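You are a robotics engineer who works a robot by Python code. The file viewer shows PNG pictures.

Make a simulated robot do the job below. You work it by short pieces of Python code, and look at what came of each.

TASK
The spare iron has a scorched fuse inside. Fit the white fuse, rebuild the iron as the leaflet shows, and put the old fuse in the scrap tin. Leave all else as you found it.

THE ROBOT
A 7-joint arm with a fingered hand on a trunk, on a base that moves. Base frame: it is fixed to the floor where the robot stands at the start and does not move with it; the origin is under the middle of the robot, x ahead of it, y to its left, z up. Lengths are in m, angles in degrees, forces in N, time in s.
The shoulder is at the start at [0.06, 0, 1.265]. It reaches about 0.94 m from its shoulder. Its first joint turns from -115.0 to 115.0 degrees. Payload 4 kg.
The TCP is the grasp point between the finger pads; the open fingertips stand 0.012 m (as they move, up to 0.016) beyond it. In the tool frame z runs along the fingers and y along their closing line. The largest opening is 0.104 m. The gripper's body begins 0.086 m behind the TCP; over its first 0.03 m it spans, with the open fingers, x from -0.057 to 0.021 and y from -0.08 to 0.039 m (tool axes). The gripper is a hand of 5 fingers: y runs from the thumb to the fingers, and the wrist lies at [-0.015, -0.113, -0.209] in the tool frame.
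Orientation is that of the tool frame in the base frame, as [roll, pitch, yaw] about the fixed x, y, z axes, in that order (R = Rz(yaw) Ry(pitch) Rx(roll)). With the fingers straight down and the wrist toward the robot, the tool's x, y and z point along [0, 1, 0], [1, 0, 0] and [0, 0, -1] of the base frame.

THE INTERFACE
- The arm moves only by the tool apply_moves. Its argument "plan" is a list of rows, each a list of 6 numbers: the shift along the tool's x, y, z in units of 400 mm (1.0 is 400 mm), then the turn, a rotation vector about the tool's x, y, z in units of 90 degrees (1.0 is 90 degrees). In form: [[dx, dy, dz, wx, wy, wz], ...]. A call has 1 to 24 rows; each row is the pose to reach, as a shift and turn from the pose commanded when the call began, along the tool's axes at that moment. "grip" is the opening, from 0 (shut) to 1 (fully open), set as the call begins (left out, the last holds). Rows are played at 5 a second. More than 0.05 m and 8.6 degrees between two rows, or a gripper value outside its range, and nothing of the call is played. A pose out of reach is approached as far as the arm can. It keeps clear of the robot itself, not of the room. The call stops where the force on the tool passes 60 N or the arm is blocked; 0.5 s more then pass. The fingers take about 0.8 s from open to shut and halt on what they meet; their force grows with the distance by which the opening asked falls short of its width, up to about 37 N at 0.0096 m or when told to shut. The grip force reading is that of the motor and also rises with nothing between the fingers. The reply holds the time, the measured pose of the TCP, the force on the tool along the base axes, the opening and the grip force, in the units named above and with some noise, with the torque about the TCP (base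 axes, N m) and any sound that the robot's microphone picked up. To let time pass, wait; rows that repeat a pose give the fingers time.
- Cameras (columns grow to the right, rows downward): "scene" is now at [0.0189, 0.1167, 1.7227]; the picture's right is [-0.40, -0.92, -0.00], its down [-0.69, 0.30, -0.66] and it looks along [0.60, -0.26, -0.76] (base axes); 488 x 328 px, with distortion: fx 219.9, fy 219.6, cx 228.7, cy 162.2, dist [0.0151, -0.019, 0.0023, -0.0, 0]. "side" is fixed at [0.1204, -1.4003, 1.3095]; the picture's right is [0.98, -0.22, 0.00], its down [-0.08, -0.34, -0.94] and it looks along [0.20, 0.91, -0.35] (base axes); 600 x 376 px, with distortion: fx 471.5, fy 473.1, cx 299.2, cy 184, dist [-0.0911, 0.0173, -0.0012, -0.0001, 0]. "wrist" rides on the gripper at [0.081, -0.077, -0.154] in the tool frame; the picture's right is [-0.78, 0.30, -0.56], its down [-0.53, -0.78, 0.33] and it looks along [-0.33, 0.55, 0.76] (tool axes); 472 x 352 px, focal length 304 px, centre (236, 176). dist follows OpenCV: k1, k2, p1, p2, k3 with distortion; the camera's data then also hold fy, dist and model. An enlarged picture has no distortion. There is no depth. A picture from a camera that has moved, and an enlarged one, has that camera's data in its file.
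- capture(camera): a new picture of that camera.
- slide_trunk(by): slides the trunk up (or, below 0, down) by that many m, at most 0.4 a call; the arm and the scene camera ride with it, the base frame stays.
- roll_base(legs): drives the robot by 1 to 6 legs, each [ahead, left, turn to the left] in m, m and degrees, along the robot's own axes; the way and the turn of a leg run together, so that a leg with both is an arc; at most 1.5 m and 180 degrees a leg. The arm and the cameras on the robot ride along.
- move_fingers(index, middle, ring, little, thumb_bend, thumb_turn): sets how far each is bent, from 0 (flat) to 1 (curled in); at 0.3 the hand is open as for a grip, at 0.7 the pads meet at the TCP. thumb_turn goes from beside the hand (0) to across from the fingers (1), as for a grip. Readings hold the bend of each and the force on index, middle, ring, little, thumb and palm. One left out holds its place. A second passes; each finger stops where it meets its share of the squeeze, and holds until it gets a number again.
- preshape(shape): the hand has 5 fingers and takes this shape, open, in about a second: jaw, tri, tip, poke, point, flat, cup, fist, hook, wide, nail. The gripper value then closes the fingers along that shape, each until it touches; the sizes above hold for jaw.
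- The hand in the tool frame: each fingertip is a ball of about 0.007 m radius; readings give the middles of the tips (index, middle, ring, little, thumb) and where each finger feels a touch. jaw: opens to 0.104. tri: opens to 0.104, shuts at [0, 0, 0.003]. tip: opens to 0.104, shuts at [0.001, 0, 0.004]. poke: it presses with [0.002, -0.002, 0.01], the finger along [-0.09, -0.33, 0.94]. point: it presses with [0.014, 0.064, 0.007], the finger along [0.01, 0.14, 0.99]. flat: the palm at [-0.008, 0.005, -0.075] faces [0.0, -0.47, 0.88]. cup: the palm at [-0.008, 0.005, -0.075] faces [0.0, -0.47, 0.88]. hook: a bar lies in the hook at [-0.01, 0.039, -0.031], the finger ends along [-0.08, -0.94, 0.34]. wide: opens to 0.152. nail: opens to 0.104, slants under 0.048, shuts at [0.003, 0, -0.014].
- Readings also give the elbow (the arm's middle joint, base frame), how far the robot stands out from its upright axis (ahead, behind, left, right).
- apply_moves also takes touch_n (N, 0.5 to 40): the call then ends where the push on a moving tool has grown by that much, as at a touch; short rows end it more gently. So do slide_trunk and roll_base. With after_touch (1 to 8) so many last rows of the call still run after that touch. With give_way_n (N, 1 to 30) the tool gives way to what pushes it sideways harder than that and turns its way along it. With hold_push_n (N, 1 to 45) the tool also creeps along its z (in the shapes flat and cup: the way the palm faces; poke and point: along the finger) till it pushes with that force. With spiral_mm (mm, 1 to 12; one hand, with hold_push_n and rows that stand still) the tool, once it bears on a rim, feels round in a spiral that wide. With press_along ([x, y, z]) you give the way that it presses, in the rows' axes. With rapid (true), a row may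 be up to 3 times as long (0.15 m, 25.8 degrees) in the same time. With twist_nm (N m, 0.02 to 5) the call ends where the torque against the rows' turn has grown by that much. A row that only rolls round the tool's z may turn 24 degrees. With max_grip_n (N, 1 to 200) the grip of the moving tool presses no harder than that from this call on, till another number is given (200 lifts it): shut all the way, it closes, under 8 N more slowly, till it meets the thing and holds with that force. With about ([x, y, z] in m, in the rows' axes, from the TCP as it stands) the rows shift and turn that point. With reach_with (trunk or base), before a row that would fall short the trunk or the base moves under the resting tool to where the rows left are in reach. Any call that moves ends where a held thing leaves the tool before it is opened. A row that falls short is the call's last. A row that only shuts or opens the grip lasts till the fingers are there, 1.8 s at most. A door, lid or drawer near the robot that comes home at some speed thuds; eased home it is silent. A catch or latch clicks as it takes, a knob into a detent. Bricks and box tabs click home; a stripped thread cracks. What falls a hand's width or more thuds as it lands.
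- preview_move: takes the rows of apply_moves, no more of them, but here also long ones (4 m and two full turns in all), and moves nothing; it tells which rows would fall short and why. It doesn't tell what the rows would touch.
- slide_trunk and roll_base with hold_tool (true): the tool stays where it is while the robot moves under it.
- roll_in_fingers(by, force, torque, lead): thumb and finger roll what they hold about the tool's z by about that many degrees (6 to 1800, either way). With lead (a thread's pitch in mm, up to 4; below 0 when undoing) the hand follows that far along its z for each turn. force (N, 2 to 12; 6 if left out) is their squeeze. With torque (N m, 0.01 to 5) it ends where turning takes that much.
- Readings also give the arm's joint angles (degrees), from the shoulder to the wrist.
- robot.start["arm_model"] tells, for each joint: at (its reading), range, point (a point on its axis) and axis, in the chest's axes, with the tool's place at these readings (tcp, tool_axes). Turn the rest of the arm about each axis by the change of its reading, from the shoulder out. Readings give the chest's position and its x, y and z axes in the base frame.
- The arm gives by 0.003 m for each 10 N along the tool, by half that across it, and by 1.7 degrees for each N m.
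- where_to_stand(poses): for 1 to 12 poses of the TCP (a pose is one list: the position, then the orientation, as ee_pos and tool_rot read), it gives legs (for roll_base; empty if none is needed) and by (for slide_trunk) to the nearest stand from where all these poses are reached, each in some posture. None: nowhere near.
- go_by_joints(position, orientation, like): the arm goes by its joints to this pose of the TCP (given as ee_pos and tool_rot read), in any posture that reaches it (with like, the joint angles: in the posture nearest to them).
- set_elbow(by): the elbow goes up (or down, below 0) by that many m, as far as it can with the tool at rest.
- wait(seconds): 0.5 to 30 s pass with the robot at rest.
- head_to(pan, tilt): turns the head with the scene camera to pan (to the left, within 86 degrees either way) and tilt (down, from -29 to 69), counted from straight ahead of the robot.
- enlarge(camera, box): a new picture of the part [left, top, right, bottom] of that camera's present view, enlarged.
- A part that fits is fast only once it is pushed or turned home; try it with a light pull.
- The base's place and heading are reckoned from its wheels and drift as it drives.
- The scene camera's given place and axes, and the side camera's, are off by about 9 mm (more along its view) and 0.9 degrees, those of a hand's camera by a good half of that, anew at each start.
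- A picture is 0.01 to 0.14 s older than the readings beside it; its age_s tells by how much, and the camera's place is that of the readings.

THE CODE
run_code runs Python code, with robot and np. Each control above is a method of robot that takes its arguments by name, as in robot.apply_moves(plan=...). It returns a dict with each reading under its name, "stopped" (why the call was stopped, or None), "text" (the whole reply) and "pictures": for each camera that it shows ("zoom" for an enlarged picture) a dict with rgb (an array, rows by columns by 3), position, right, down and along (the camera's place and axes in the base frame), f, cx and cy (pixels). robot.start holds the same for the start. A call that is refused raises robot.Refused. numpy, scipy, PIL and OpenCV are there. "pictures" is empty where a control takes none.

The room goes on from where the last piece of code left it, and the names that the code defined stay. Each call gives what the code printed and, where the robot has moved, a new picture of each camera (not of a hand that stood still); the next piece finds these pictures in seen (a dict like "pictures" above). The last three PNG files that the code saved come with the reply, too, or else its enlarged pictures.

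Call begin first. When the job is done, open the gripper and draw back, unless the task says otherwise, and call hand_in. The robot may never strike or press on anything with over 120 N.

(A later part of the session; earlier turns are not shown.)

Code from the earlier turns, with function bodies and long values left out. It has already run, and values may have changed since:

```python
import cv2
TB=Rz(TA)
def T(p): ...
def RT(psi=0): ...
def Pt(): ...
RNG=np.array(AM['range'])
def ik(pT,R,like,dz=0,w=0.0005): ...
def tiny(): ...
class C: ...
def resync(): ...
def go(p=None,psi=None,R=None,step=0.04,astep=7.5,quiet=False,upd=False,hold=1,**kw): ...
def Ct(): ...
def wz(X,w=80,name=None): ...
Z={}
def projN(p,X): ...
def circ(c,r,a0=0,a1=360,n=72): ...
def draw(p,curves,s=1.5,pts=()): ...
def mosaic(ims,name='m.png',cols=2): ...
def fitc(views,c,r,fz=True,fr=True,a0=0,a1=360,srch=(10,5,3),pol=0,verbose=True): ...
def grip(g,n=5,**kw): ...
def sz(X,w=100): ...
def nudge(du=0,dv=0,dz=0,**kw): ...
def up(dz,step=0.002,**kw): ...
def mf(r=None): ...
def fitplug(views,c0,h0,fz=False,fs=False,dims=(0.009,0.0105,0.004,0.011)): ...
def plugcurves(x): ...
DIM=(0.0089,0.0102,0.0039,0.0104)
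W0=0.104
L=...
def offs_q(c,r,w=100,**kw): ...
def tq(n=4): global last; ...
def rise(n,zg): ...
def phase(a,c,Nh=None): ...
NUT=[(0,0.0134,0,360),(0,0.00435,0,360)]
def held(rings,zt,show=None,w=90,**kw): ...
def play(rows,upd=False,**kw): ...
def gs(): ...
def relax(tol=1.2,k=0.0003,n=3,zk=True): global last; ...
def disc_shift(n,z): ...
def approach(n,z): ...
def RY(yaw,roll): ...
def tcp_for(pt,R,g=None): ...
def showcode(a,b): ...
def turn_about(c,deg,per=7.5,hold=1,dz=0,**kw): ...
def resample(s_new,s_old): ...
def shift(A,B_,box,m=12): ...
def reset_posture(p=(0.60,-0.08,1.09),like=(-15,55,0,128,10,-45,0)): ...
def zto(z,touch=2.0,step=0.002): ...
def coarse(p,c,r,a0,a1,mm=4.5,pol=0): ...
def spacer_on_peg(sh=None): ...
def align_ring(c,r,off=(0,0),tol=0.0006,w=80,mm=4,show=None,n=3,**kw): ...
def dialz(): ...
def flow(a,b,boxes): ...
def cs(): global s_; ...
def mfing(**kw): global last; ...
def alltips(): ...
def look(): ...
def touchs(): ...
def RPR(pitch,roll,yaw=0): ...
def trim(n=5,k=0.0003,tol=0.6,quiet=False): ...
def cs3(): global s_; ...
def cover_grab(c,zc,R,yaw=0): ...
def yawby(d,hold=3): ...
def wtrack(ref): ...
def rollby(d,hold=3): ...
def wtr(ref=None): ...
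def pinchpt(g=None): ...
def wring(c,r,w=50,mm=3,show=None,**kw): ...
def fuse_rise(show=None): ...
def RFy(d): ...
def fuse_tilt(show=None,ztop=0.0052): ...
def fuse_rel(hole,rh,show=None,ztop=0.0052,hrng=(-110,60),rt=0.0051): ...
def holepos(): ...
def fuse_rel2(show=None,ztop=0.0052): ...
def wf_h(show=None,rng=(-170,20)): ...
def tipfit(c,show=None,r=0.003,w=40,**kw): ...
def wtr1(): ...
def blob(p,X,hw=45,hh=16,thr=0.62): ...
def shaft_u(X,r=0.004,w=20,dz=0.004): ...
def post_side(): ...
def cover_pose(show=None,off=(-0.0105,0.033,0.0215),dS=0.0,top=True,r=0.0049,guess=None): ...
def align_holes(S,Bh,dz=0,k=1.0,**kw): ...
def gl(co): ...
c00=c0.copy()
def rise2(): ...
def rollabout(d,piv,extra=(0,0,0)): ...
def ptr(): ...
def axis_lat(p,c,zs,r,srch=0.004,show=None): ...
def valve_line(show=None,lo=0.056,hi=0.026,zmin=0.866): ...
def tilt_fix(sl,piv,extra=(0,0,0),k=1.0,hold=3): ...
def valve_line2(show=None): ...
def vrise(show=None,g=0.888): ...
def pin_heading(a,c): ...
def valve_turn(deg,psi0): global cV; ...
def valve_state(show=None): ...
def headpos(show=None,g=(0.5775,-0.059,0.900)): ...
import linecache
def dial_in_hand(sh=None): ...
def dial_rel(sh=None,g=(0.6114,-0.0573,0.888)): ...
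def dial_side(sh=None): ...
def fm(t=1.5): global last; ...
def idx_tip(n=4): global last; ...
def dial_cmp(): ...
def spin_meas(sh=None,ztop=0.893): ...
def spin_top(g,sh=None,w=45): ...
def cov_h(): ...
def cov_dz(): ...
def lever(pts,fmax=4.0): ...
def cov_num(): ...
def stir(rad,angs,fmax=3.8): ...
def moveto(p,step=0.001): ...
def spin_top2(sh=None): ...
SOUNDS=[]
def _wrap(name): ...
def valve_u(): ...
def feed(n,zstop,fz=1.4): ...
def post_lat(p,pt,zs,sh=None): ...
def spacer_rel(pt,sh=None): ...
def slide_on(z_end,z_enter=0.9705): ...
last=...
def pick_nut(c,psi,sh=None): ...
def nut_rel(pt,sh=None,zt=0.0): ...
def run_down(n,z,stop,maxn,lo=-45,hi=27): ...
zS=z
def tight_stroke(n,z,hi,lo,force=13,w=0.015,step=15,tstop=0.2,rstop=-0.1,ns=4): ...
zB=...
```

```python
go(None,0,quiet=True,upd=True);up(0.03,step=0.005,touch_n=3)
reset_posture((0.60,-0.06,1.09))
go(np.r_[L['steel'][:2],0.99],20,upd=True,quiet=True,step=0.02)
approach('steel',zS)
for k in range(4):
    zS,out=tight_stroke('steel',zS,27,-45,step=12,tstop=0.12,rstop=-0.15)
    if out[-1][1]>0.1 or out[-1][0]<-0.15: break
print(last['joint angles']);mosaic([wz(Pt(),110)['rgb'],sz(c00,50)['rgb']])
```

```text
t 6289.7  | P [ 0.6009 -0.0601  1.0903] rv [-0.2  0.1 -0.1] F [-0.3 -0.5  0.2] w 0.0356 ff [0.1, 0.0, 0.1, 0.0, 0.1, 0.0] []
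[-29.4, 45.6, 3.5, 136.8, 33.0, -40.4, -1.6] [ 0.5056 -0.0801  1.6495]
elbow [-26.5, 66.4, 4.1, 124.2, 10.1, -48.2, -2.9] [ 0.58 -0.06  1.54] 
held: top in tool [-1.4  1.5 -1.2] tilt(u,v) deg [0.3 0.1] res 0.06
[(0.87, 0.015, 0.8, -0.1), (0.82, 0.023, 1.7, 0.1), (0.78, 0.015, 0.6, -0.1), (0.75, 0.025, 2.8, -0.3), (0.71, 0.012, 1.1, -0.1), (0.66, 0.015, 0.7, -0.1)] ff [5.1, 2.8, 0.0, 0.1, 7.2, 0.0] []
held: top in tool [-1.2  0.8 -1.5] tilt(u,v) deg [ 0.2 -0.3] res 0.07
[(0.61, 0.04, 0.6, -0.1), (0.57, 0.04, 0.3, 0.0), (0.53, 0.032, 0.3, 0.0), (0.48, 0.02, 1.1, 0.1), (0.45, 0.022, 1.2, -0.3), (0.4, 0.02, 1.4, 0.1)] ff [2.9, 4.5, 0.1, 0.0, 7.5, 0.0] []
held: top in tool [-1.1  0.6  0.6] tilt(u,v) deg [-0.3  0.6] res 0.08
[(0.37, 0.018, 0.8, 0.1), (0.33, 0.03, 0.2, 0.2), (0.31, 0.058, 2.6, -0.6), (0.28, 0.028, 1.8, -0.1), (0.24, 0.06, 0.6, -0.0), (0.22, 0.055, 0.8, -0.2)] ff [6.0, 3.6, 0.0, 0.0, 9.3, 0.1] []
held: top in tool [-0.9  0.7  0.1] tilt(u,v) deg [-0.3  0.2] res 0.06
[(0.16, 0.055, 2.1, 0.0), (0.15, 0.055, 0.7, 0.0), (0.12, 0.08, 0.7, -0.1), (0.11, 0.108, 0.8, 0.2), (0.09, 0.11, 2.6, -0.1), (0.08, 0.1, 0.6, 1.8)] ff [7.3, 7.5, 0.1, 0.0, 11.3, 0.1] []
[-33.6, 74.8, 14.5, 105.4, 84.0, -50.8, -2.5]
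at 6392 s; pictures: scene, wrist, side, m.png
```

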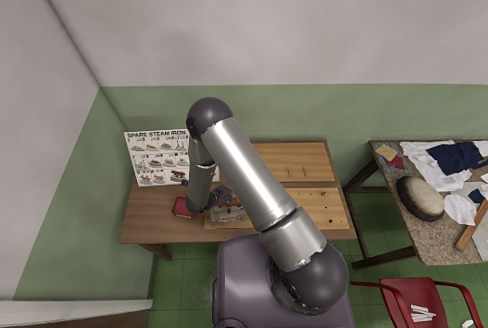

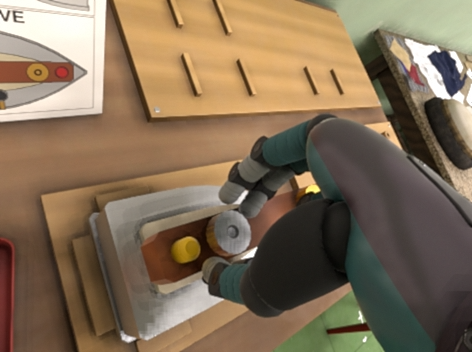

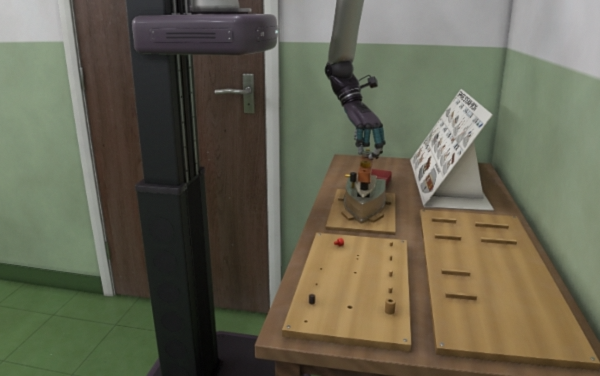

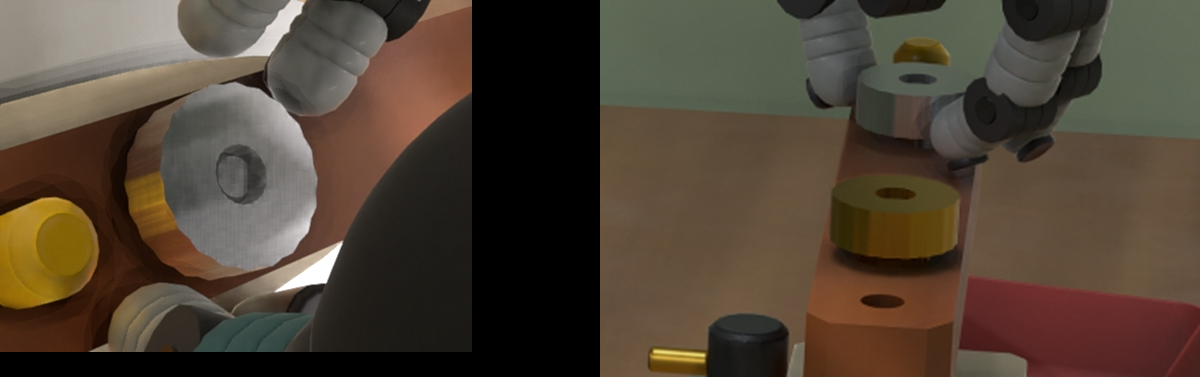

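```python
def tight2(n,z,hi,deg,force=20,w=0.012,step=7,tstop=0.2,ns=4):
    go(None,hi,quiet=True,upd=True);c=np.r_[L[n][:2],z]
    d,x=offs_q(c,0.0134);Rt=TB.T@C.R;d=d-(Rt@[0,0.001,0])[:2]
    nudge(d[0]*0.8,d[1]*0.8,z-0.0012-(Ct()[2]+Pt()[2])/2)
    grip(0.02/W0,n=5,max_grip_n=8);relax(tol=0.8,n=2);grip(w/W0,n=6,max_grip_n=force);relax(tol=1.0)
    ct_,nt_=held(NUT,-0.001);cen=Ct()+TB.T@C.R@np.array([ct_[0],ct_[1],0.0]);out=[];n0=len(SOUNDS)
    def ph_():
        a=wz(c,80);x=fitc([a],c,0.0134,fz=False,fr=False,srch=(14,6,3),verbose=False);return phase(a,x[:3],20)[1]
    ph=ph_();tot=0;ts=[]
    for k in range(int(round(deg/step))):
        r=turn_about(cen,-step,per=7.5,hold=3);t_=tq(ns)[2];f=mf()
        p2=ph_();tot+=(ph-p2+5)%18-5;ph=p2;ts.append(t_)
        out.append('%.0f:%.3f(%.1f)'%(tot,t_,np.linalg.norm(f[:2])))
        if t_>tstop or len(SOUNDS)>n0 or r['stopped'] or np.linalg.norm(f[:2])>5.5: break
        if np.linalg.norm(f[:2])>1.5:
            dd=np.r_[np.clip(f[:2]*0.00022,-0.0007,0.0007),0];nudge(*dd,hold=1);cen=cen+dd
    ff=last['finger forces'];grip(0.034/W0,n=5);zn,ri,du=rise(n,z)
    print(' '.join(out),'| ff',ff[0],ff[1],ff[4],'rise',ri,'du',du,SOUNDS[n0:])
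    return zn,tot,max(ts)
zS,tot,tm=tight2('steel',zS,27,63,force=20,w=0.012,tstop=0.2)
tiny()
```

```text
held: top in tool [-0.8  1.8  0.2] tilt(u,v) deg [-0.1  0.2] res 0.06
1:0.115(1.0) 8:0.143(1.9) 15:0.140(2.8) 22:0.168(0.9) 28:0.185(1.1) 35:0.165(2.8) 44:0.165(3.1) 46:0.230(2.6) | ff 12.7 5.7 20.2 rise -0.01 du 0.94 []
at 6424 s; pictures: scene, wrist, side, t.png
```

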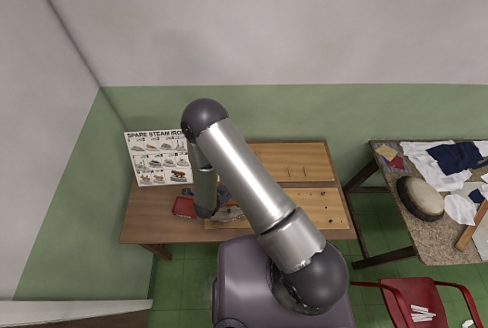

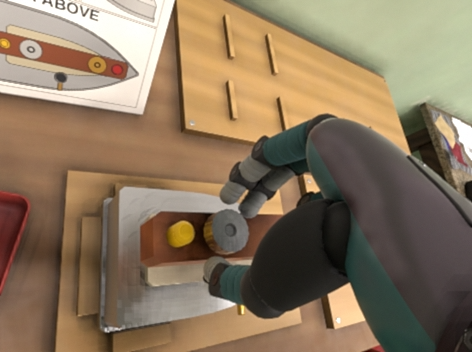

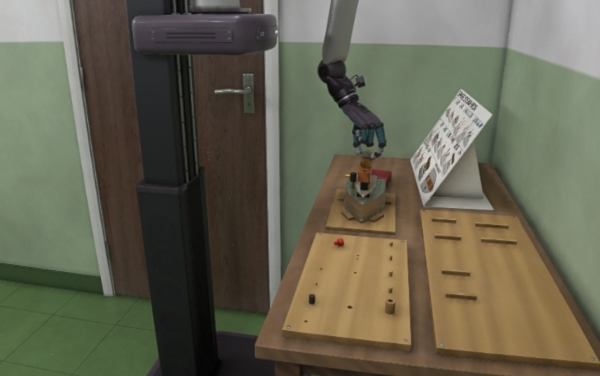

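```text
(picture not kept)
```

```python
go(None,0,quiet=True,upd=True);up(0.03,step=0.005,touch_n=3)
go(np.r_[L['brass'][:2],0.98],20,upd=True,quiet=True,step=0.02)
approach('brass',zB)
for k in range(2):
    zB,tot,tm=tight2('brass',zB,40,77,force=20,w=0.012,tstop=0.19)
    if tm>0.19: break
print(last['joint angles']);tiny()
```

```text
elbow [-17.6, 70.7, -4.8, 126.8, -7.5, -55.1, 3.7] [ 0.6  -0.11  1.52] 
held: top in tool [-1.4  1.1  0.6] tilt(u,v) deg [-0.4  0.3] res 0.06
3:0.075(2.0) 14:0.032(2.9) 18:0.075(0.7) 25:0.070(0.2) 30:0.105(2.8) 38:0.098(2.1) 42:0.103(2.0) 50:0.103(2.9) 55:0.143(0.9) 62:0.138(1.6) 69:0.178(0.8) | ff 10.0 9.1 18.7 rise 0.35 du 0.71 []
held: top in tool [-1.5  1.9 -0.2] tilt(u,v) deg [-0.1 -0.2] res 0.04
-0:0.060(1.5) 7:0.170(1.7) 10:0.165(1.3) 16:0.162(1.2) 23:0.192(1.2) | ff 7.5 12.4 17.3 rise 0.29 du 0.69 []
[-19.8, 76.2, 0.0, 123.4, 10.1, -56.0, 6.1]
at 6495 s; pictures: scene, wrist, side, t.png
```

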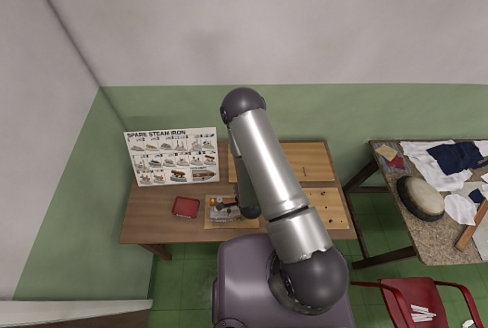

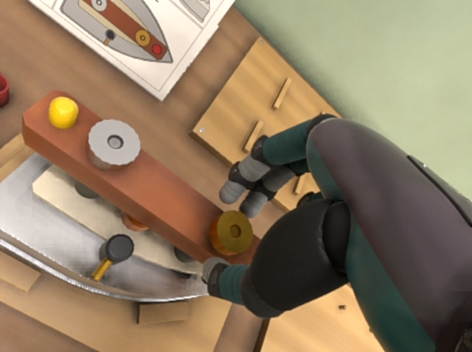

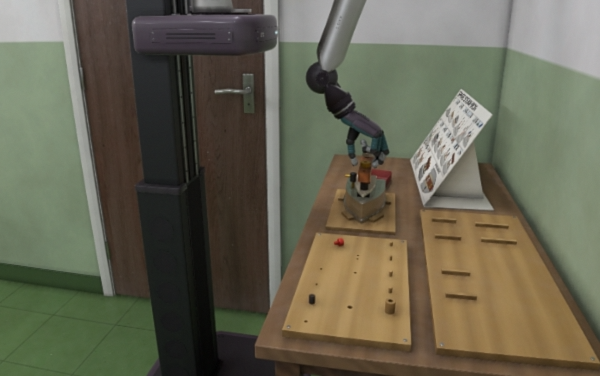

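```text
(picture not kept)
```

```python
go(None,0,quiet=True,upd=True);up(0.021,step=0.005,touch_n=3)
v_,r_=disc_shift('brass',0.9497)
up(0.01);go(np.r_[L['steel'][:2],0.98],0,upd=True,quiet=True,step=0.02);go(np.r_[L['steel'][:2],0.9695],0,upd=True,quiet=True,hold=3)
v2_,r2_=disc_shift('steel',0.9495)
mosaic([r_,v_,r2_,v2_])
```

```text
disc shift px 1 -1 0.97
disc shift px 2 1 0.93
at 6503 s; pictures: scene, wrist, side, m.png
```

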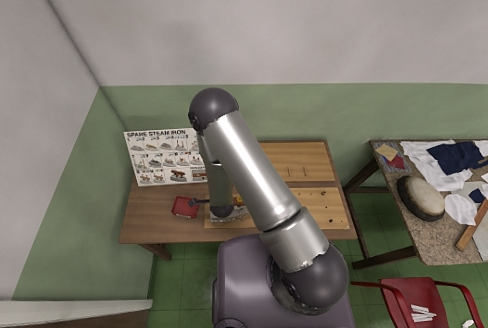

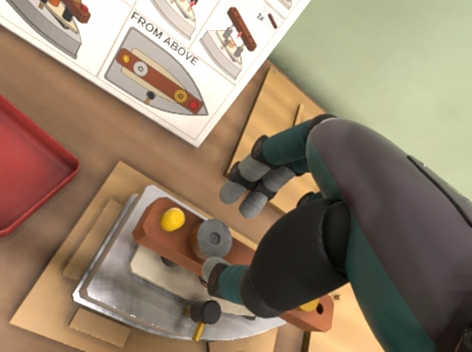

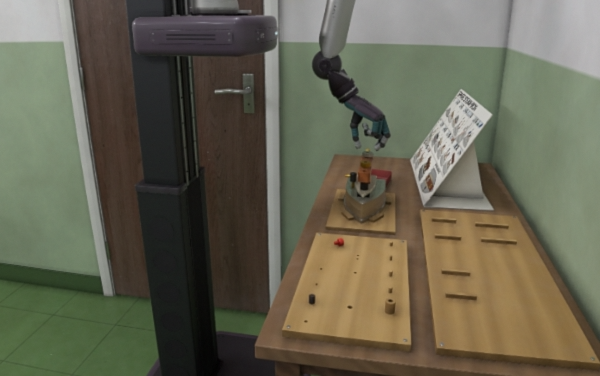

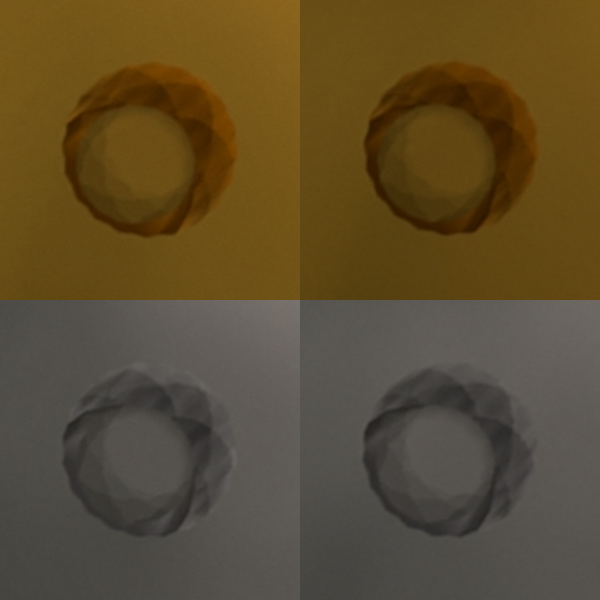

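```python
up(0.07,step=0.01)
ims=[]
for k in ['s_iron','orig_side','s1']:
    d=Z[k];d=d if isinstance(d,dict) else d[-1]
    print(k,d['rgb'].shape,round(d['f']),np.round(d['position'],4))
    ims.append(d['rgb'])
print(np.round(Z['nuts0']['position'],4),np.round(sz(c00,50)['position'],4),Z['nuts0']['f'])
ims.append(sz(np.array([0.61,-0.09,0.88]),100)['rgb'])
mosaic(ims)
```

```text
s_iron (377, 600, 3) 2806 [ 0.658  -1.2419  1.3095]
orig_side (377, 600, 3) 2806 [ 0.6735 -1.24    1.3098]
s1 (377, 600, 3) 5627 [ 0.6735 -1.24    1.3098]
[ 0.6541 -1.2463  1.3098] [ 0.6541 -1.2463  1.3098] 5617.3
at 6505 s; pictures: scene, wrist, side, m.png
```

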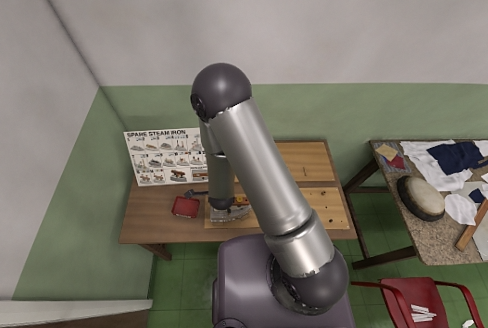

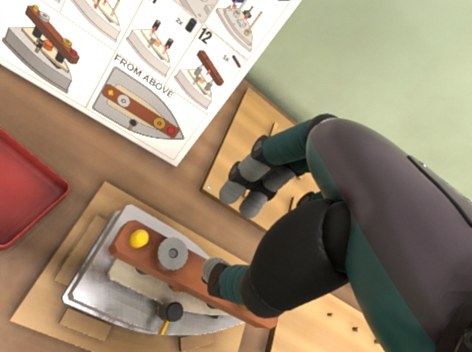

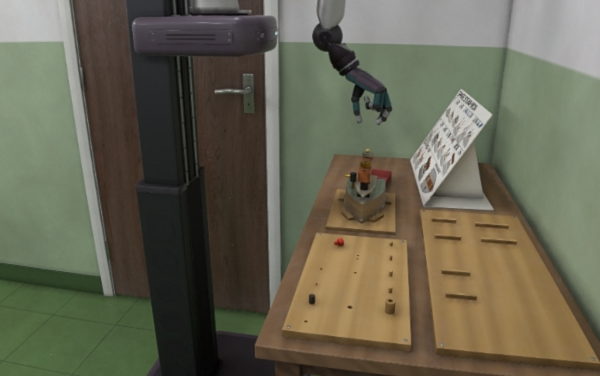

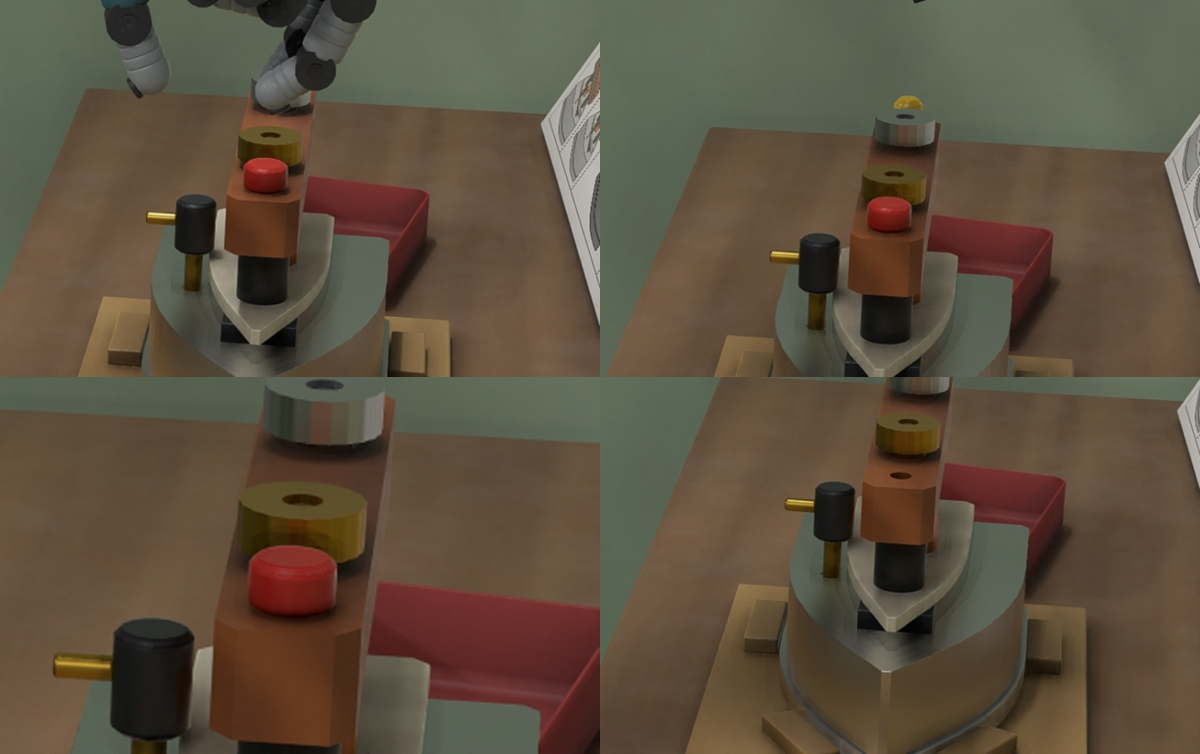

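```python
ref=Z['nuts0']
acc={}
for k in range(3):
    last=robot.wait(seconds=0.5);b=resample(sz(c00,50),ref)
    for n,bx in dict(steelhole=(285,70,342,92),steellow=(258,115,368,150),brasshole=(262,183,322,207),brasslow=(228,235,356,275),yellow=(292,32,355,58),valve=(98,308,190,345),redhole=(245,290,302,314),tin=(420,275,560,312),table=(20,95,200,125)).items():
        acc.setdefault(n,[]).append(shift(ref['rgb'],b,bx))
for n,v in acc.items(): print(n,np.mean(v,0).round(2))
ref=Z['s_iron'];s=sz(np.array([0.62,-0.06,0.905]),100)
# align by fixed features
A=ref['rgb'];Bm=s['rgb']
def gshift(box,m=60): return np.array(shift(A,Bm,box,m=m))
for n,bx in dict(tin=(395,180,440,235),jigL=(85,295,140,365),jigR=(400,315,455,372),tablecorner=(65,80,120,110),brass=(240,125,300,155),front=(222,230,302,262),spacer=(235,275,290,310),platenose=(235,315,280,350),bar=(218,325,242,350),covR=(350,232,395,262),valve=(145,192,218,258),soleL=(138,330,158,375)).items():
    print(n,gshift(bx))
tiny()
```

```text
steelhole [ 4.85 -0.32  0.99]
steellow [ 3.54 -0.28  0.98]
brasshole [ 4.07 -0.52  0.98]
brasslow [ 5.1  -0.6   0.91]
yellow [-1.76 -0.77  0.98]
valve [4.28 0.16 0.97]
redhole [ 6.1  -0.41  0.98]
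tin [ 1.14 -0.19  0.97]
table [-0.74  0.09  0.98]
tin [  6.31 -14.9    0.98]
jigL [  5.72 -14.31   0.95]
jigR [  7.02 -14.46   0.92]
tablecorner [  5.69 -15.25   0.98]
brass [  8.28 -15.46   0.88]
front [  6.67 -15.35   0.88]
spacer [  7.08 -14.72   0.97]
platenose [  6.22 -14.97   0.99]
bar [  6.54 -14.54   0.98]
covR [  9.15 -14.74   0.94]
valve [  8.89 -14.9    0.96]
soleL [  6.91 -14.9    0.87]
at 6507 s; pictures: scene, wrist, side, t.png
```

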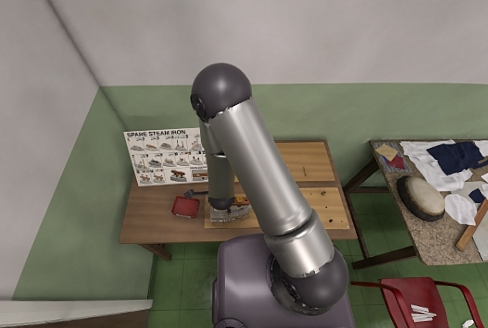

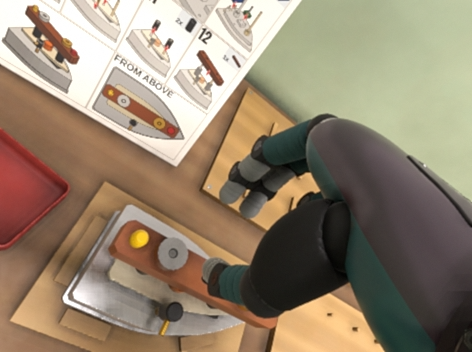

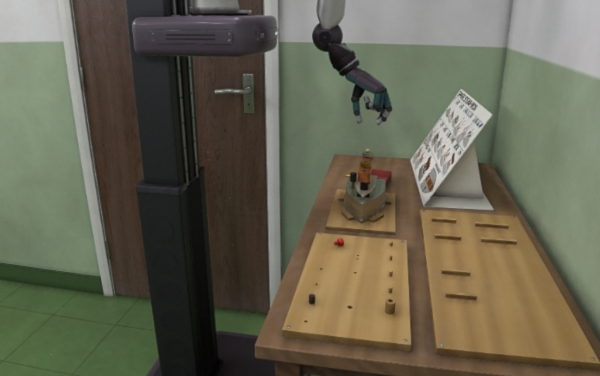

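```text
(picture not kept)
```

```python
def disc_depth(a,c,sh=None):
    xo=fitc([a],c,0.0134,fz=False,fr=False,srch=(25,10,4),verbose=False)[:3]
    xh=fitc([a],xo,0.00432,fz=False,fr=False,srch=(8,4,3),verbose=False)[:3]
    h=a['position'][:2]-xo[:2];dist=np.linalg.norm(h);h/=dist;az=np.degrees(np.arctan2(h[1],h[0]));k=dist/(a['position'][2]-xo[2])
    g=xo+np.r_[h*0.002*k,0]
    xd=fitc([a],g,0.00295,fz=False,fr=False,a0=az+180-75,a1=az+180+75,srch=(7,4,3),verbose=False)[:3]
    if sh is not None:
        im=draw(a,[circ(xh,0.00432,n=40),circ(xd,0.00295,az+105,az+255,20)],1.0);u,v=projN(a,xo).astype(int);sh.append(cv2.resize(im[v-75:v+75,u-75:u+75],None,fx=2.5,fy=2.5,interpolation=cv2.INTER_CUBIC))
    return round((xd-xo)[:2]@h/k*1000,3),round((xd-xh)[:2]@h/k*1000,3)
sh=[]
for n,z in (('steel',0.9495),('brass',0.9497)):
    a,x=Z['disc_'+n];print(n,'orig',disc_depth(a,x[:3],sh))
    go(np.r_[L[n][:2],0.99],0,upd=True,quiet=True,step=0.02);go(np.r_[L[n][:2],z+0.02],0,upd=True,quiet=True,hold=3,step=0.01)
    for k in range(3):
        last=robot.wait(seconds=0.5);c=np.r_[L[n][:2],z];print('   now',disc_depth(wz(c,60),c,sh if k==0 else None))
    up(0.02,step=0.01)
mosaic(sh,cols=4)
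```

```text
steel orig (np.float64(1.82), np.float64(1.752))
   now (np.float64(1.724), np.float64(1.656))
   now (np.float64(1.733), np.float64(1.65))
   now (np.float64(1.766), np.float64(1.66))
brass orig (np.float64(1.698), np.float64(1.677))
   now (np.float64(1.637), np.float64(1.676))
   now (np.float64(1.646), np.float64(1.681))
   now (np.float64(1.641), np.float64(1.687))
at 6517 s; pictures: scene, wrist, side, m.png
```

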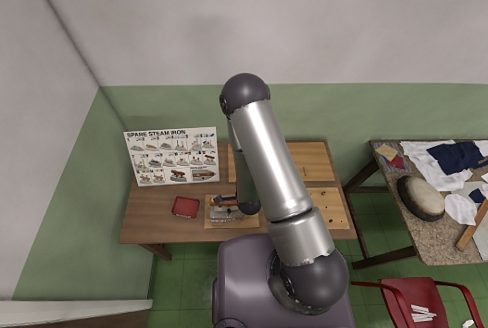

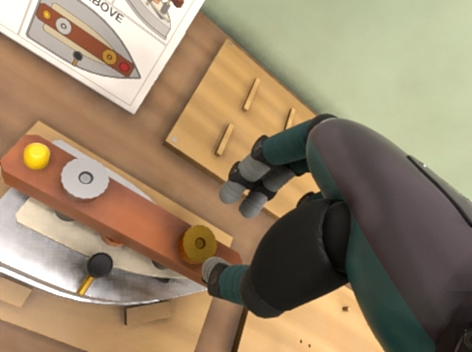

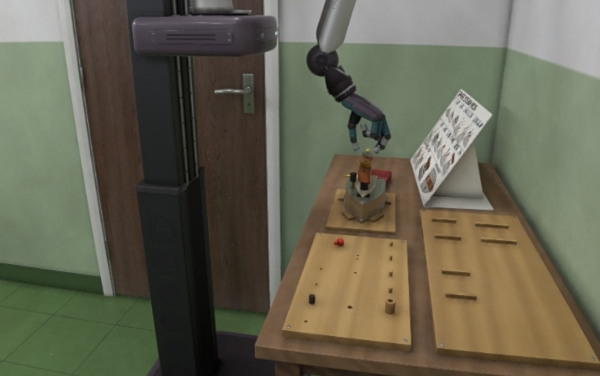

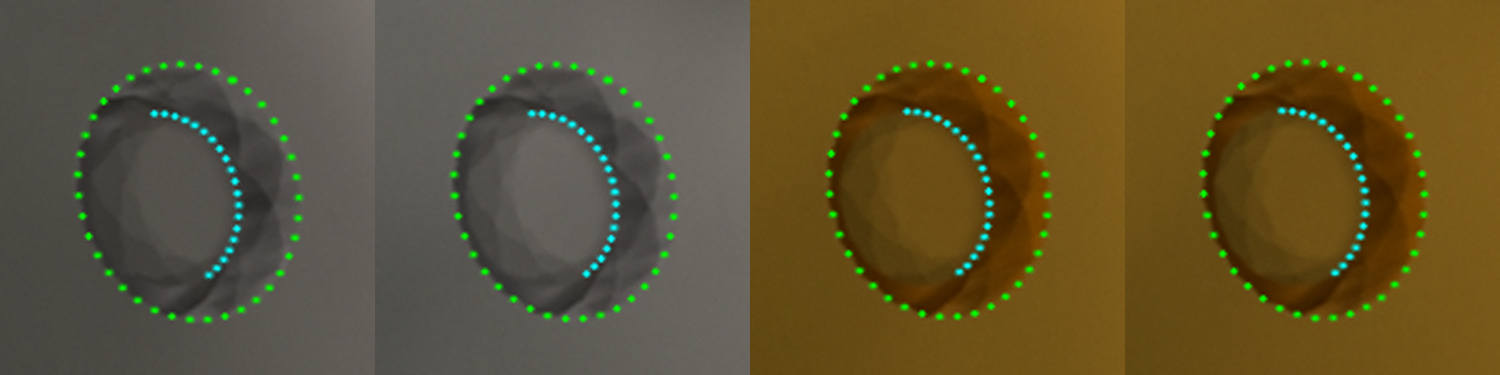

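```python
idx=[int(k[4:]) for k in linecache.cache if k.startswith('code') and k[4:].isdigit() and "fitplug" in ''.join(linecache.cache[k][2])]
print(idx)
print(DIM)
showcode(idx[0]-1,idx[0]+9)
```

```text
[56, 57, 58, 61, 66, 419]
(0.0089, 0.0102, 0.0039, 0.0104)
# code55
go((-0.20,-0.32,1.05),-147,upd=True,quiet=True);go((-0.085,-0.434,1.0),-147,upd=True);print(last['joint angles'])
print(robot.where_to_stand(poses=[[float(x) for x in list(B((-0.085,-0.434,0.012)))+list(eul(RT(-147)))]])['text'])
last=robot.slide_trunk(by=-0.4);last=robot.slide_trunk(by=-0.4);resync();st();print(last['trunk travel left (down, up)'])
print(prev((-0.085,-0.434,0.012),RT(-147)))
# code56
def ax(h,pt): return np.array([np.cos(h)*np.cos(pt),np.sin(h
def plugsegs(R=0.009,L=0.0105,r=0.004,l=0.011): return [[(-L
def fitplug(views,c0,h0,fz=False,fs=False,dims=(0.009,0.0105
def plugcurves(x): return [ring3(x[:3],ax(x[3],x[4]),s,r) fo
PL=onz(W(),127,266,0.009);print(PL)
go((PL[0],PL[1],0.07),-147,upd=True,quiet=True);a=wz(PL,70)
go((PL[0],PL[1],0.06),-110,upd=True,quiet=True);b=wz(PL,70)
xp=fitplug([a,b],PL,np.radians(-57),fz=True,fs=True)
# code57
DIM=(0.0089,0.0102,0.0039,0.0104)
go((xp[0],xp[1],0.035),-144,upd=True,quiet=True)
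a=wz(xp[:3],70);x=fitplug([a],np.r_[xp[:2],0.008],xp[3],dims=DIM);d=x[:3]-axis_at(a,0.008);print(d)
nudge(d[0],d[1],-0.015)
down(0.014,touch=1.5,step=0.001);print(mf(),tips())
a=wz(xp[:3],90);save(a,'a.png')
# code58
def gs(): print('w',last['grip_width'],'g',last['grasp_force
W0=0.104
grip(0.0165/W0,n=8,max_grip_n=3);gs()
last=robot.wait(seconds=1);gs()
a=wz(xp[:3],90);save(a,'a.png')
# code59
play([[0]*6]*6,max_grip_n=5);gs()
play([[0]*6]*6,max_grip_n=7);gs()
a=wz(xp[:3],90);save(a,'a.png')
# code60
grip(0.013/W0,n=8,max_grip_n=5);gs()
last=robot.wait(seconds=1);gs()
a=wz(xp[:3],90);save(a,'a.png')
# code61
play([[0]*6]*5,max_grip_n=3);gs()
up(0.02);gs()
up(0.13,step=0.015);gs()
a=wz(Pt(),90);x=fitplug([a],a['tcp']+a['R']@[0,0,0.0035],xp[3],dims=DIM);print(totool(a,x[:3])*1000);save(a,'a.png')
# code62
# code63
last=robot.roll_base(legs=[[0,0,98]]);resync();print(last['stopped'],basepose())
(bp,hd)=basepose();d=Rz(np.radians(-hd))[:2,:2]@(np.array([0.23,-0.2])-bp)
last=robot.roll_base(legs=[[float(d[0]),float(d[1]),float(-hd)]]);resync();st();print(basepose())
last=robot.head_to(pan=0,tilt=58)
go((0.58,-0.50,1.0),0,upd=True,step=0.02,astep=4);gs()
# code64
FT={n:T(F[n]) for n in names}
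at 6517 s; pictures: none, as the robot has not moved
```

```python
showcode(65,68)
up(0.03,step=0.01)
last=robot.preshape(shape='tip');resync();grip(0.028/W0,n=4,max_grip_n=3)
reset_posture((0.60,-0.22,1.09))
PLG=np.array([0.572,-0.304,0.8226])
go((0.572,-0.304,0.95),0,upd=True,quiet=True);go((0.572,-0.304,0.885),0,upd=True,quiet=True,step=0.02,hold=3);a=wz(PLG,70)
go((0.572,-0.304,0.90),-56,upd=True,quiet=True);go((0.572,-0.304,0.885),-56,upd=True,quiet=True,hold=3);b=wz(PLG,70)
xp=fitplug([a,b],PLG,np.radians(-146),dims=DIM);print(last['joint angles'],T(last['elbow']))
mosaic([draw(a,plugcurves(xp),1.0),draw(b,plugcurves(xp),1.0)])
```

```text
# code65
print(prev((0.572,-0.305,0.83),RT(120))[:150])
go((0.58,-0.38,0.93),85,upd=True,quiet=True,step=0.02,astep=4)
go((0.572,-0.305,0.88),120,upd=True,step=0.02,astep=4);print(last['joint angles'])
go((0.572,-0.305,0.838),120,upd=True,step=0.01);gs()
down(0.016,touch=1.2,step=0.001);gs()
# code66
play([[0]*6]*4,max_grip_n=1);gs()
grip(0.020/W0,n=5);gs();grip(0.032/W0,n=4)
up(0.04,step=0.008)
PLp=np.array([0.573,-0.306,0.8226])
a=wz(PLp,90);x=fitplug([a],PLp,np.radians(-150),dims=DIM)
last=robot.wait(seconds=3)
a=wz(PLp,90);xp=fitplug([a],PLp,np.radians(-150),dims=DIM);save(draw(a,plugcurves(xp),1),'a.png')
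# code67
OLD={n:FT[n].copy() for n in FT}
OLD['brass']=np.array([0.6143,-0.0982,0.9496]);OLD['steel']=np.array([0.6134,-0.0119,0.9493])
go((0.58,-0.38,0.93),60,upd=True,quiet=True)
for n in FT: FT[n]=OLD[n]+[-0.0085,-0.0057,0]
MM=[]
for pp,psi in (((0.57,-0.47,0.95),30),((0.57,-0.56,0.92),10),((0.57,-0.58,0.90),-10),((0.56,-0.56,0.93),-30),((0.59,-0.42,0.92),0),((0.60,-0.39,0.90),-20)):
    go(pp,psi,upd=True,quiet=True,hold=2);h=holes(['h3','h4','h5','sock','h1','h2'],60)
    print({n:((h[n]-OLD[n])[:2]*1000).round(1).tolist() for n in h});MM+=[(OLD[n],h[n]) for n in h]
t 6524.7  | P [ 0.5992 -0.2198  1.0897] rv [ 0.  -0.   0.1] F [-0.9  0.7  0.6] w 0.0286 ff [0.0, 0.0, 0.1, 0.0, 0.0, 0.0] []
[3.2, 46.7, -5.5, 142.3, -10.5, -46.4, 4.0] [ 0.5402 -0.2213  1.6492]
plug [ 0.5724 -0.3037  0.8226] [-141.5  -14.2] [0.0089 0.0102 0.0039 0.0104] res 2.56
[19.7, 89.7, 10.3, 115.5, 33.3, -63.5, 7.9] [ 0.6162 -0.3235  1.4039]
at 6531 s; pictures: scene, wrist, side, m.png
```

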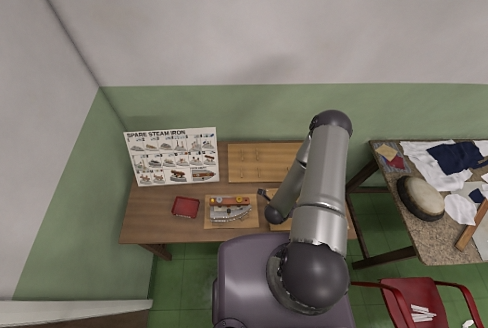

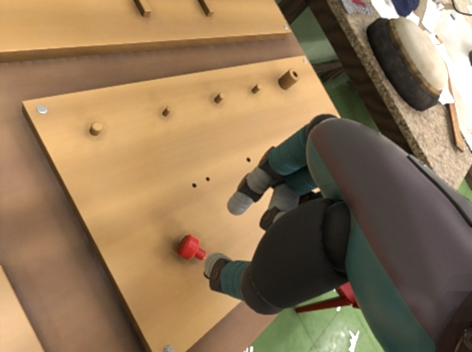

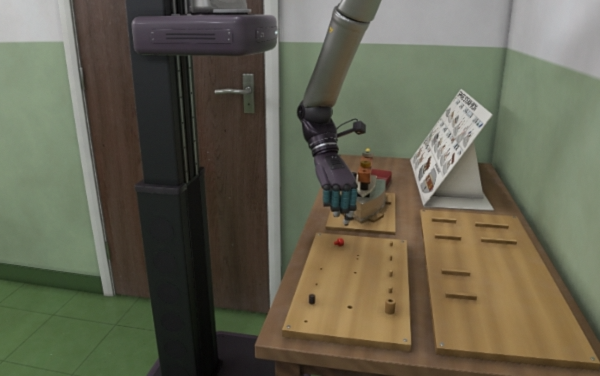

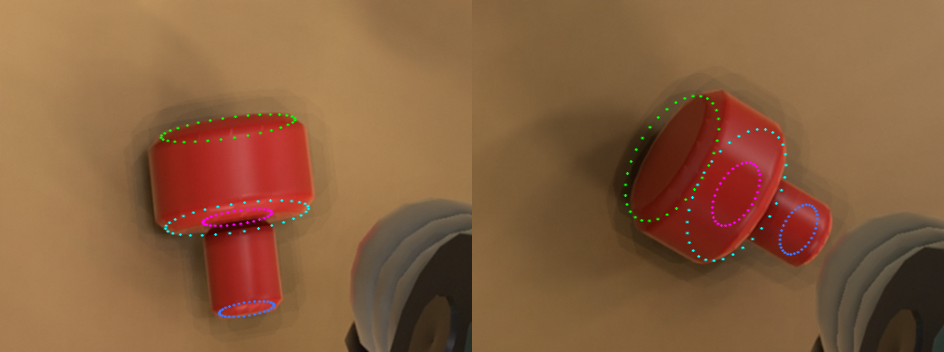

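```python
for v_ in (a,b): fitplug([v_],PLG,np.radians(-144),dims=DIM)
print(RNG.T)
def chk(nm,p,R,likes=([0,60,0,120,0,-45,0],[20,80,0,100,60,-50,0],[0,70,0,110,-60,-50,0])):
    best=[]
    for lk in likes:
        q,e,el=ik(p,R,lk,w=0.002);best.append((e,q,el))
    e,q,el=min(best,key=lambda t:(round(t[0],3),np.abs(t[1][4:]).sum()));print(nm,'err %.4f'%e,q.round(0),el.round(2),'z',(TB.T@R)[:,2].round(2))
chk('pick45',(0.60,-0.47,0.826),RY(0,-45))
chk('pick40',(0.62,-0.47,0.826),RY(0,-40))
chk('ins45',(0.6104,-0.136,0.945),RY(0,45))
chk('ins45b',(0.6104,-0.136,0.945),RY(12,45))
chk('ins50b',(0.6104,-0.136,0.945),RY(12,50))
chk('ins90',(0.6104,-0.136,0.945),RY(0,90))
chk('ins90b',(0.6104,-0.136,0.945),RY(-20,90))
```

```text
plug [ 0.5721 -0.3037  0.8226] [-150.     5.1] [0.0089 0.0102 0.0039 0.0104] res 1.51
plug [ 0.5723 -0.304   0.8226] [-145.    -9.2] [0.0089 0.0102 0.0039 0.0104] res 2.96
[[-112.  -18. -147.    2. -164. -115. -172.]
 [ 112.  155.  147.  152.  164.  115.  172.]]
pick45 err 0.0000 [  0. 110. -22.  93.  27. -62. -23.] [ 0.62 -0.2   1.28] z [ 0.   -0.71 -0.71]
pick40 err 0.0000 [  4. 107. -22.  92.  20. -59. -20.] [ 0.62 -0.22  1.3 ] z [ 0.   -0.64 -0.77]
ins45 err 0.0000 [ 28.  89.   3. 111. -59. -62.  35.] [ 0.6  -0.37  1.41] z [-0.    0.71 -0.71]
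ins45b err 0.0000 [ 23.  87.  -2. 107. -71. -61.  44.] [ 0.61 -0.34  1.42] z [-0.15  0.69 -0.71]
ins50b err 0.0000 [ 23.  89.  -3. 103. -75. -65.  50.] [ 0.61 -0.34  1.41] z [-0.16  0.75 -0.64]
ins90 err 0.0000 [  18.  114.  -12.   80.  -69. -106.   81.] [ 0.59 -0.3   1.26] z [-0.  1. -0.]
ins90b err 0.0000 [ 39. 117.   3.  88. -74. -95.  66.] [ 0.53 -0.4   1.25] z [ 0.34  0.94 -0.  ]
at 6531 s; pictures: none, as the robot has not moved
```

```python
def plug_off(c,h,sh=None,w=70):
    a=wz(c,w);x=fitplug([a],np.array(c),h,dims=DIM);gp=a['tcp']+a['R']@np.array([0.0007,-0.0005,0.0035])
    if sh is not None: sh.append(draw(a,plugcurves(x),1.0))
    return x,x[:3]-gp
go((0.572,-0.304,0.86),-57,upd=True,quiet=True,step=0.01,hold=2)
sh=[];x,d=plug_off(PLG,np.radians(-147));print(d);nudge(d[0]*0.9,d[1]*0.9,0)
r=zto(0.840,step=0.003)
x,d=plug_off(np.r_[x[:2],0.8226],x[3],sh);print(d);nudge(d[0]*0.8,d[1]*0.8,0)
r=zto(0.8272,step=0.001,touch=1.5);print(fm(0.5))
x,d=plug_off(np.r_[x[:2],0.8226],x[3],sh);print(d)
sh.append(sz(x[:3]+[0,0,0.01],45)['rgb']);mosaic(sh,cols=3)
```

```text
plug [ 0.573  -0.303   0.8226] [-143.5   -8.7] [0.0089 0.0102 0.0039 0.0104] res 2.82
[ 0.0013  0.001  -0.034 ]
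t 6535.3  | P [ 0.5724 -0.3033  0.8407] rv [ -0.    0.1 -57. ] F [0.3 0.  0.5] w 0.0286 ff [0.0, 0.0, 0.0, 0.0, 0.0, 0.0] []
plug [ 0.5718 -0.3036  0.8226] [-146.3   -3.3] [0.0089 0.0102 0.0039 0.0104] res 2.19
[-0.0009 -0.0002 -0.0145]
t 6539.2  | P [ 0.5718 -0.3048  0.8274] rv [ -0.    0.1 -57. ] F [ 0.1  0.1 -0.4] w 0.0286 ff [0.0, 0.1, 0.0, 0.0, 0.0, 0.0] []
[ 0.07 -0.04  0.3 ]
plug [ 0.5726 -0.3042  0.8226] [-146.4   -1.8] [0.0089 0.0102 0.0039 0.0104] res 1.02
[ 0.0002 -0.0008 -0.001 ]
at 6540 s; pictures: scene, wrist, side, m.png
```

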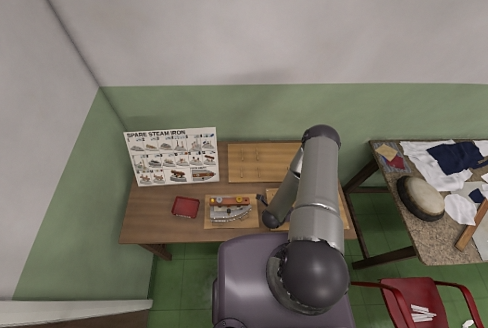

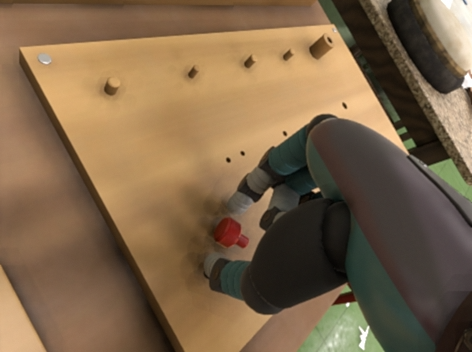

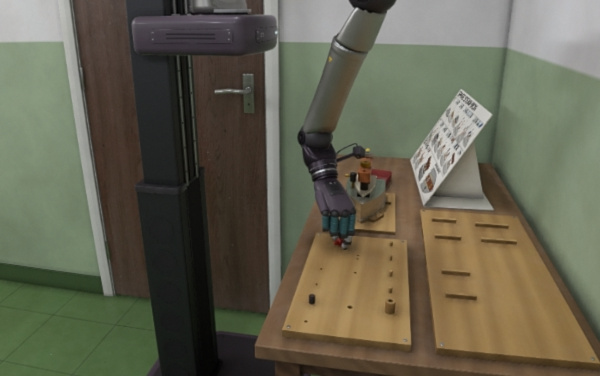

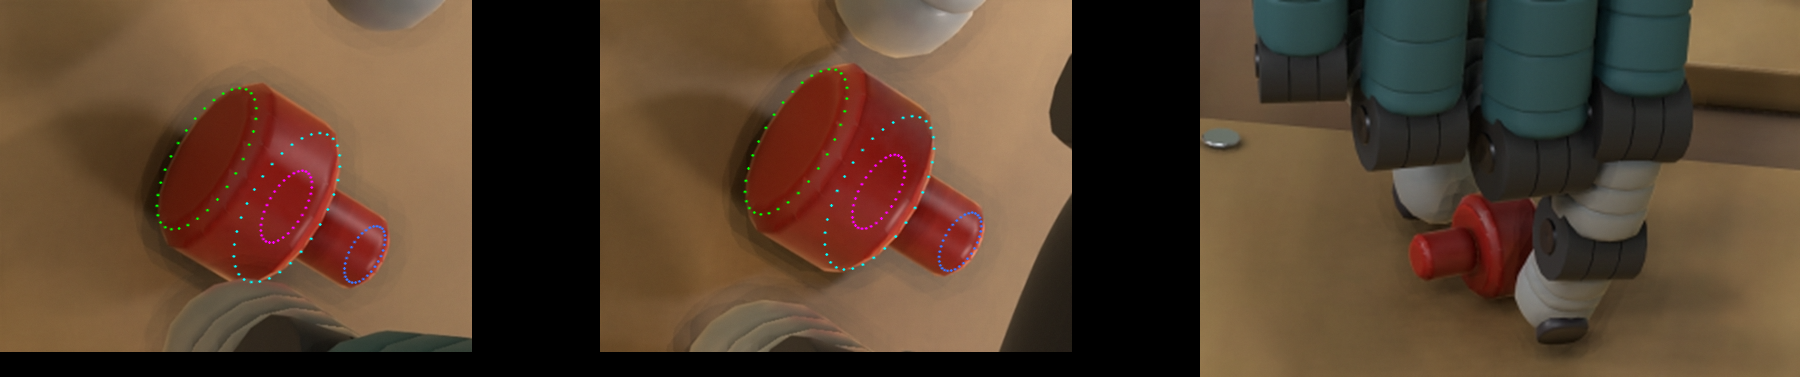

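```python
nudge(0.0002,-0.0005,-0.0003,hold=2)
grip(0.020/W0,n=4,max_grip_n=3);grip(0.013/W0,n=7);gs();zg=Ct()[2];print(touchs())
r=up(0.004,step=0.001);gs()
ok=last['finger forces'][4]>1.0
if ok:
    up(0.02,step=0.003);gs()
    go((0.59,-0.38,0.855),-35,step=0.012,astep=3,upd=True,quiet=True)
    go((0.61,-0.475,0.85),0,step=0.012,astep=3,upd=True,quiet=True);gs()
    sh=[wz(Pt(),80)['rgb']]
    r=zto(zg+0.003,step=0.002,touch=1.2)
    sh.append(sz(Pt(),45)['rgb']);mosaic(sh);print(zg,last['joint angles'])
```

```text
w 0.0153 ff [2.6, 0.0, 0.0, 0.1, 2.5, 0.0] F [-0.16  0.13 -0.13] [[-0.5, 13.7, 3.9], [-8.9, -3.4, -51.8], [-0.2, -15.2, 3.7]]
['touch: [[0.0003, 0.0089, 0.0037], -, -, -, [0.0, -0.0094, 0.003]]']
w 0.0153 ff [2.5, 0.0, 0.1, 0.1, 2.6, 0.0] F [ 0.16  0.06 -0.19] [[-0.5, 13.7, 3.9], [-8.9, -3.4, -51.8], [-0.2, -15.2, 3.7]]
w 0.0153 ff [2.5, 0.1, 0.0, 0.1, 2.6, 0.0] F [ 0.03 -0.22 -0.18] [[-0.5, 13.7, 3.9], [-8.9, -3.4, -51.8], [-0.2, -15.2, 3.7]]
w 0.0153 ff [2.5, 0.0, 0.0, 0.0, 2.4, 0.1] F None [[-0.5, 13.7, 3.9], [-8.9, -3.4, -51.8], [-0.2, -15.2, 3.7]]
t 6556.1  | P [ 0.6096 -0.4769  0.8289] rv [-0.2 -0.3  0. ] F [-0.5  0.8 -0.1] w 0.0153 ff [2.5, 0.0, 0.0, 0.0, 2.5, 0.0] []
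0.8267041666666668 [38.1, 93.9, -16.2, 87.7, -48.4, -49.7, 15.3]
at 6556 s; pictures: scene, wrist, side, m.png
```

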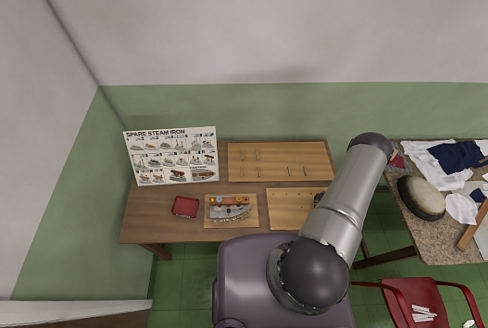

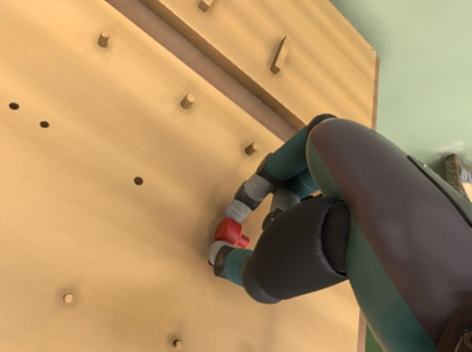

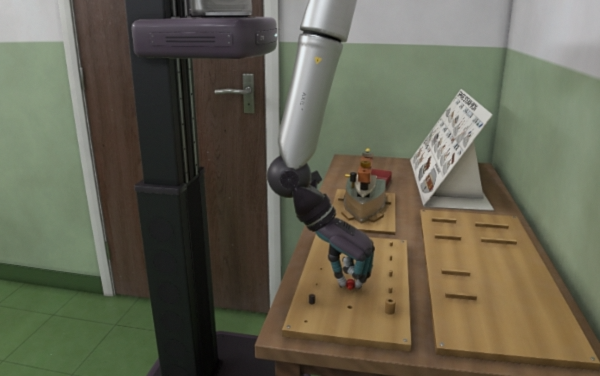

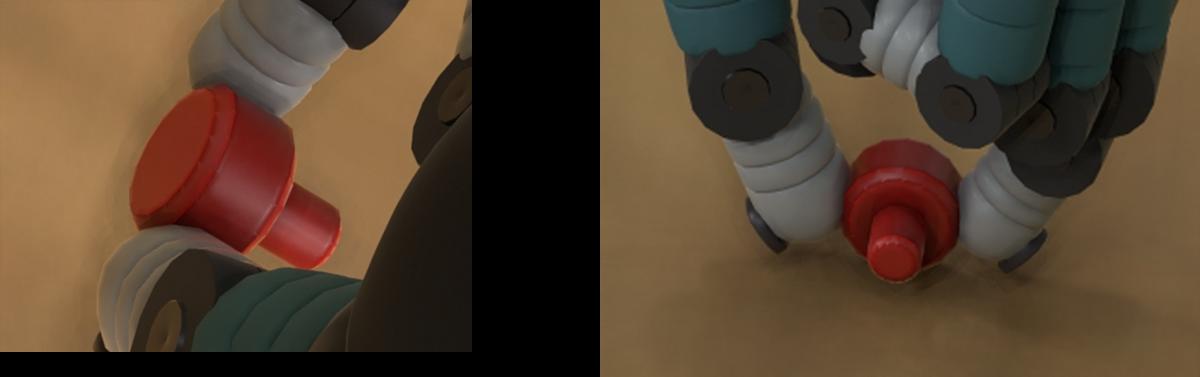

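```python
for k in range(6):
    nudge(0,0,-0.0007,hold=3);f=mf()
    if f[2]>0.6 or Ct()[2]<zg-0.0008: break
print(f,Ct())
play([[0]*6]*4,max_grip_n=1);grip(0.020/W0,n=5);grip(0.028/W0,n=4,max_grip_n=3)
up(0.03,step=0.004)
sh=[];x,d=plug_off(np.array([0.61,-0.476,0.8226]),np.radians(-90),sh)
last=robot.wait(seconds=2);x,d=plug_off(np.r_[x[:2],0.8226],x[3])
yawP=np.degrees(x[3])+90;print('yaw',yawP)
GP2=np.array([0.0,-0.0007,0.0037]);RPk=RY(yawP,-45)
go(tcp_for(x[:3]+[0,0,0.05],RT(yawP),GP2),yawP,quiet=True,upd=True)
go(tcp_for(x[:3]+[0,0,0.05],RPk,GP2),R=RPk,astep=4,upd=True);print(last['joint angles'],T(last['elbow']))
sh.append(sz(x[:3]+[0,0,0.06],160)['rgb']);mosaic(sh)
```

```text
[ 0.11 -0.25  0.58] [ 0.6099 -0.4752  0.8256]
plug [ 0.6083 -0.4759  0.8226] [-84.   -5.2] [0.0089 0.0102 0.0039 0.0104] res 2.61
plug [ 0.6083 -0.4758  0.8226] [-84.   -5.1] [0.0089 0.0102 0.0039 0.0104] res 2.56
yaw 5.988603882145213
t 6574.1  | P [ 0.6085 -0.4733  0.8747] rv [-45.1  -2.3   5.4] F [-0.7  1.   0.7] w 0.0276 ff [0.1, 0.0, 0.0, 0.0, 0.0, 0.1] []
[13.4, 98.7, -16.1, 102.7, 12.0, -71.2, -34.4] [ 0.6247 -0.2833  1.3466]
at 6574 s; pictures: scene, wrist, side, m.png
```

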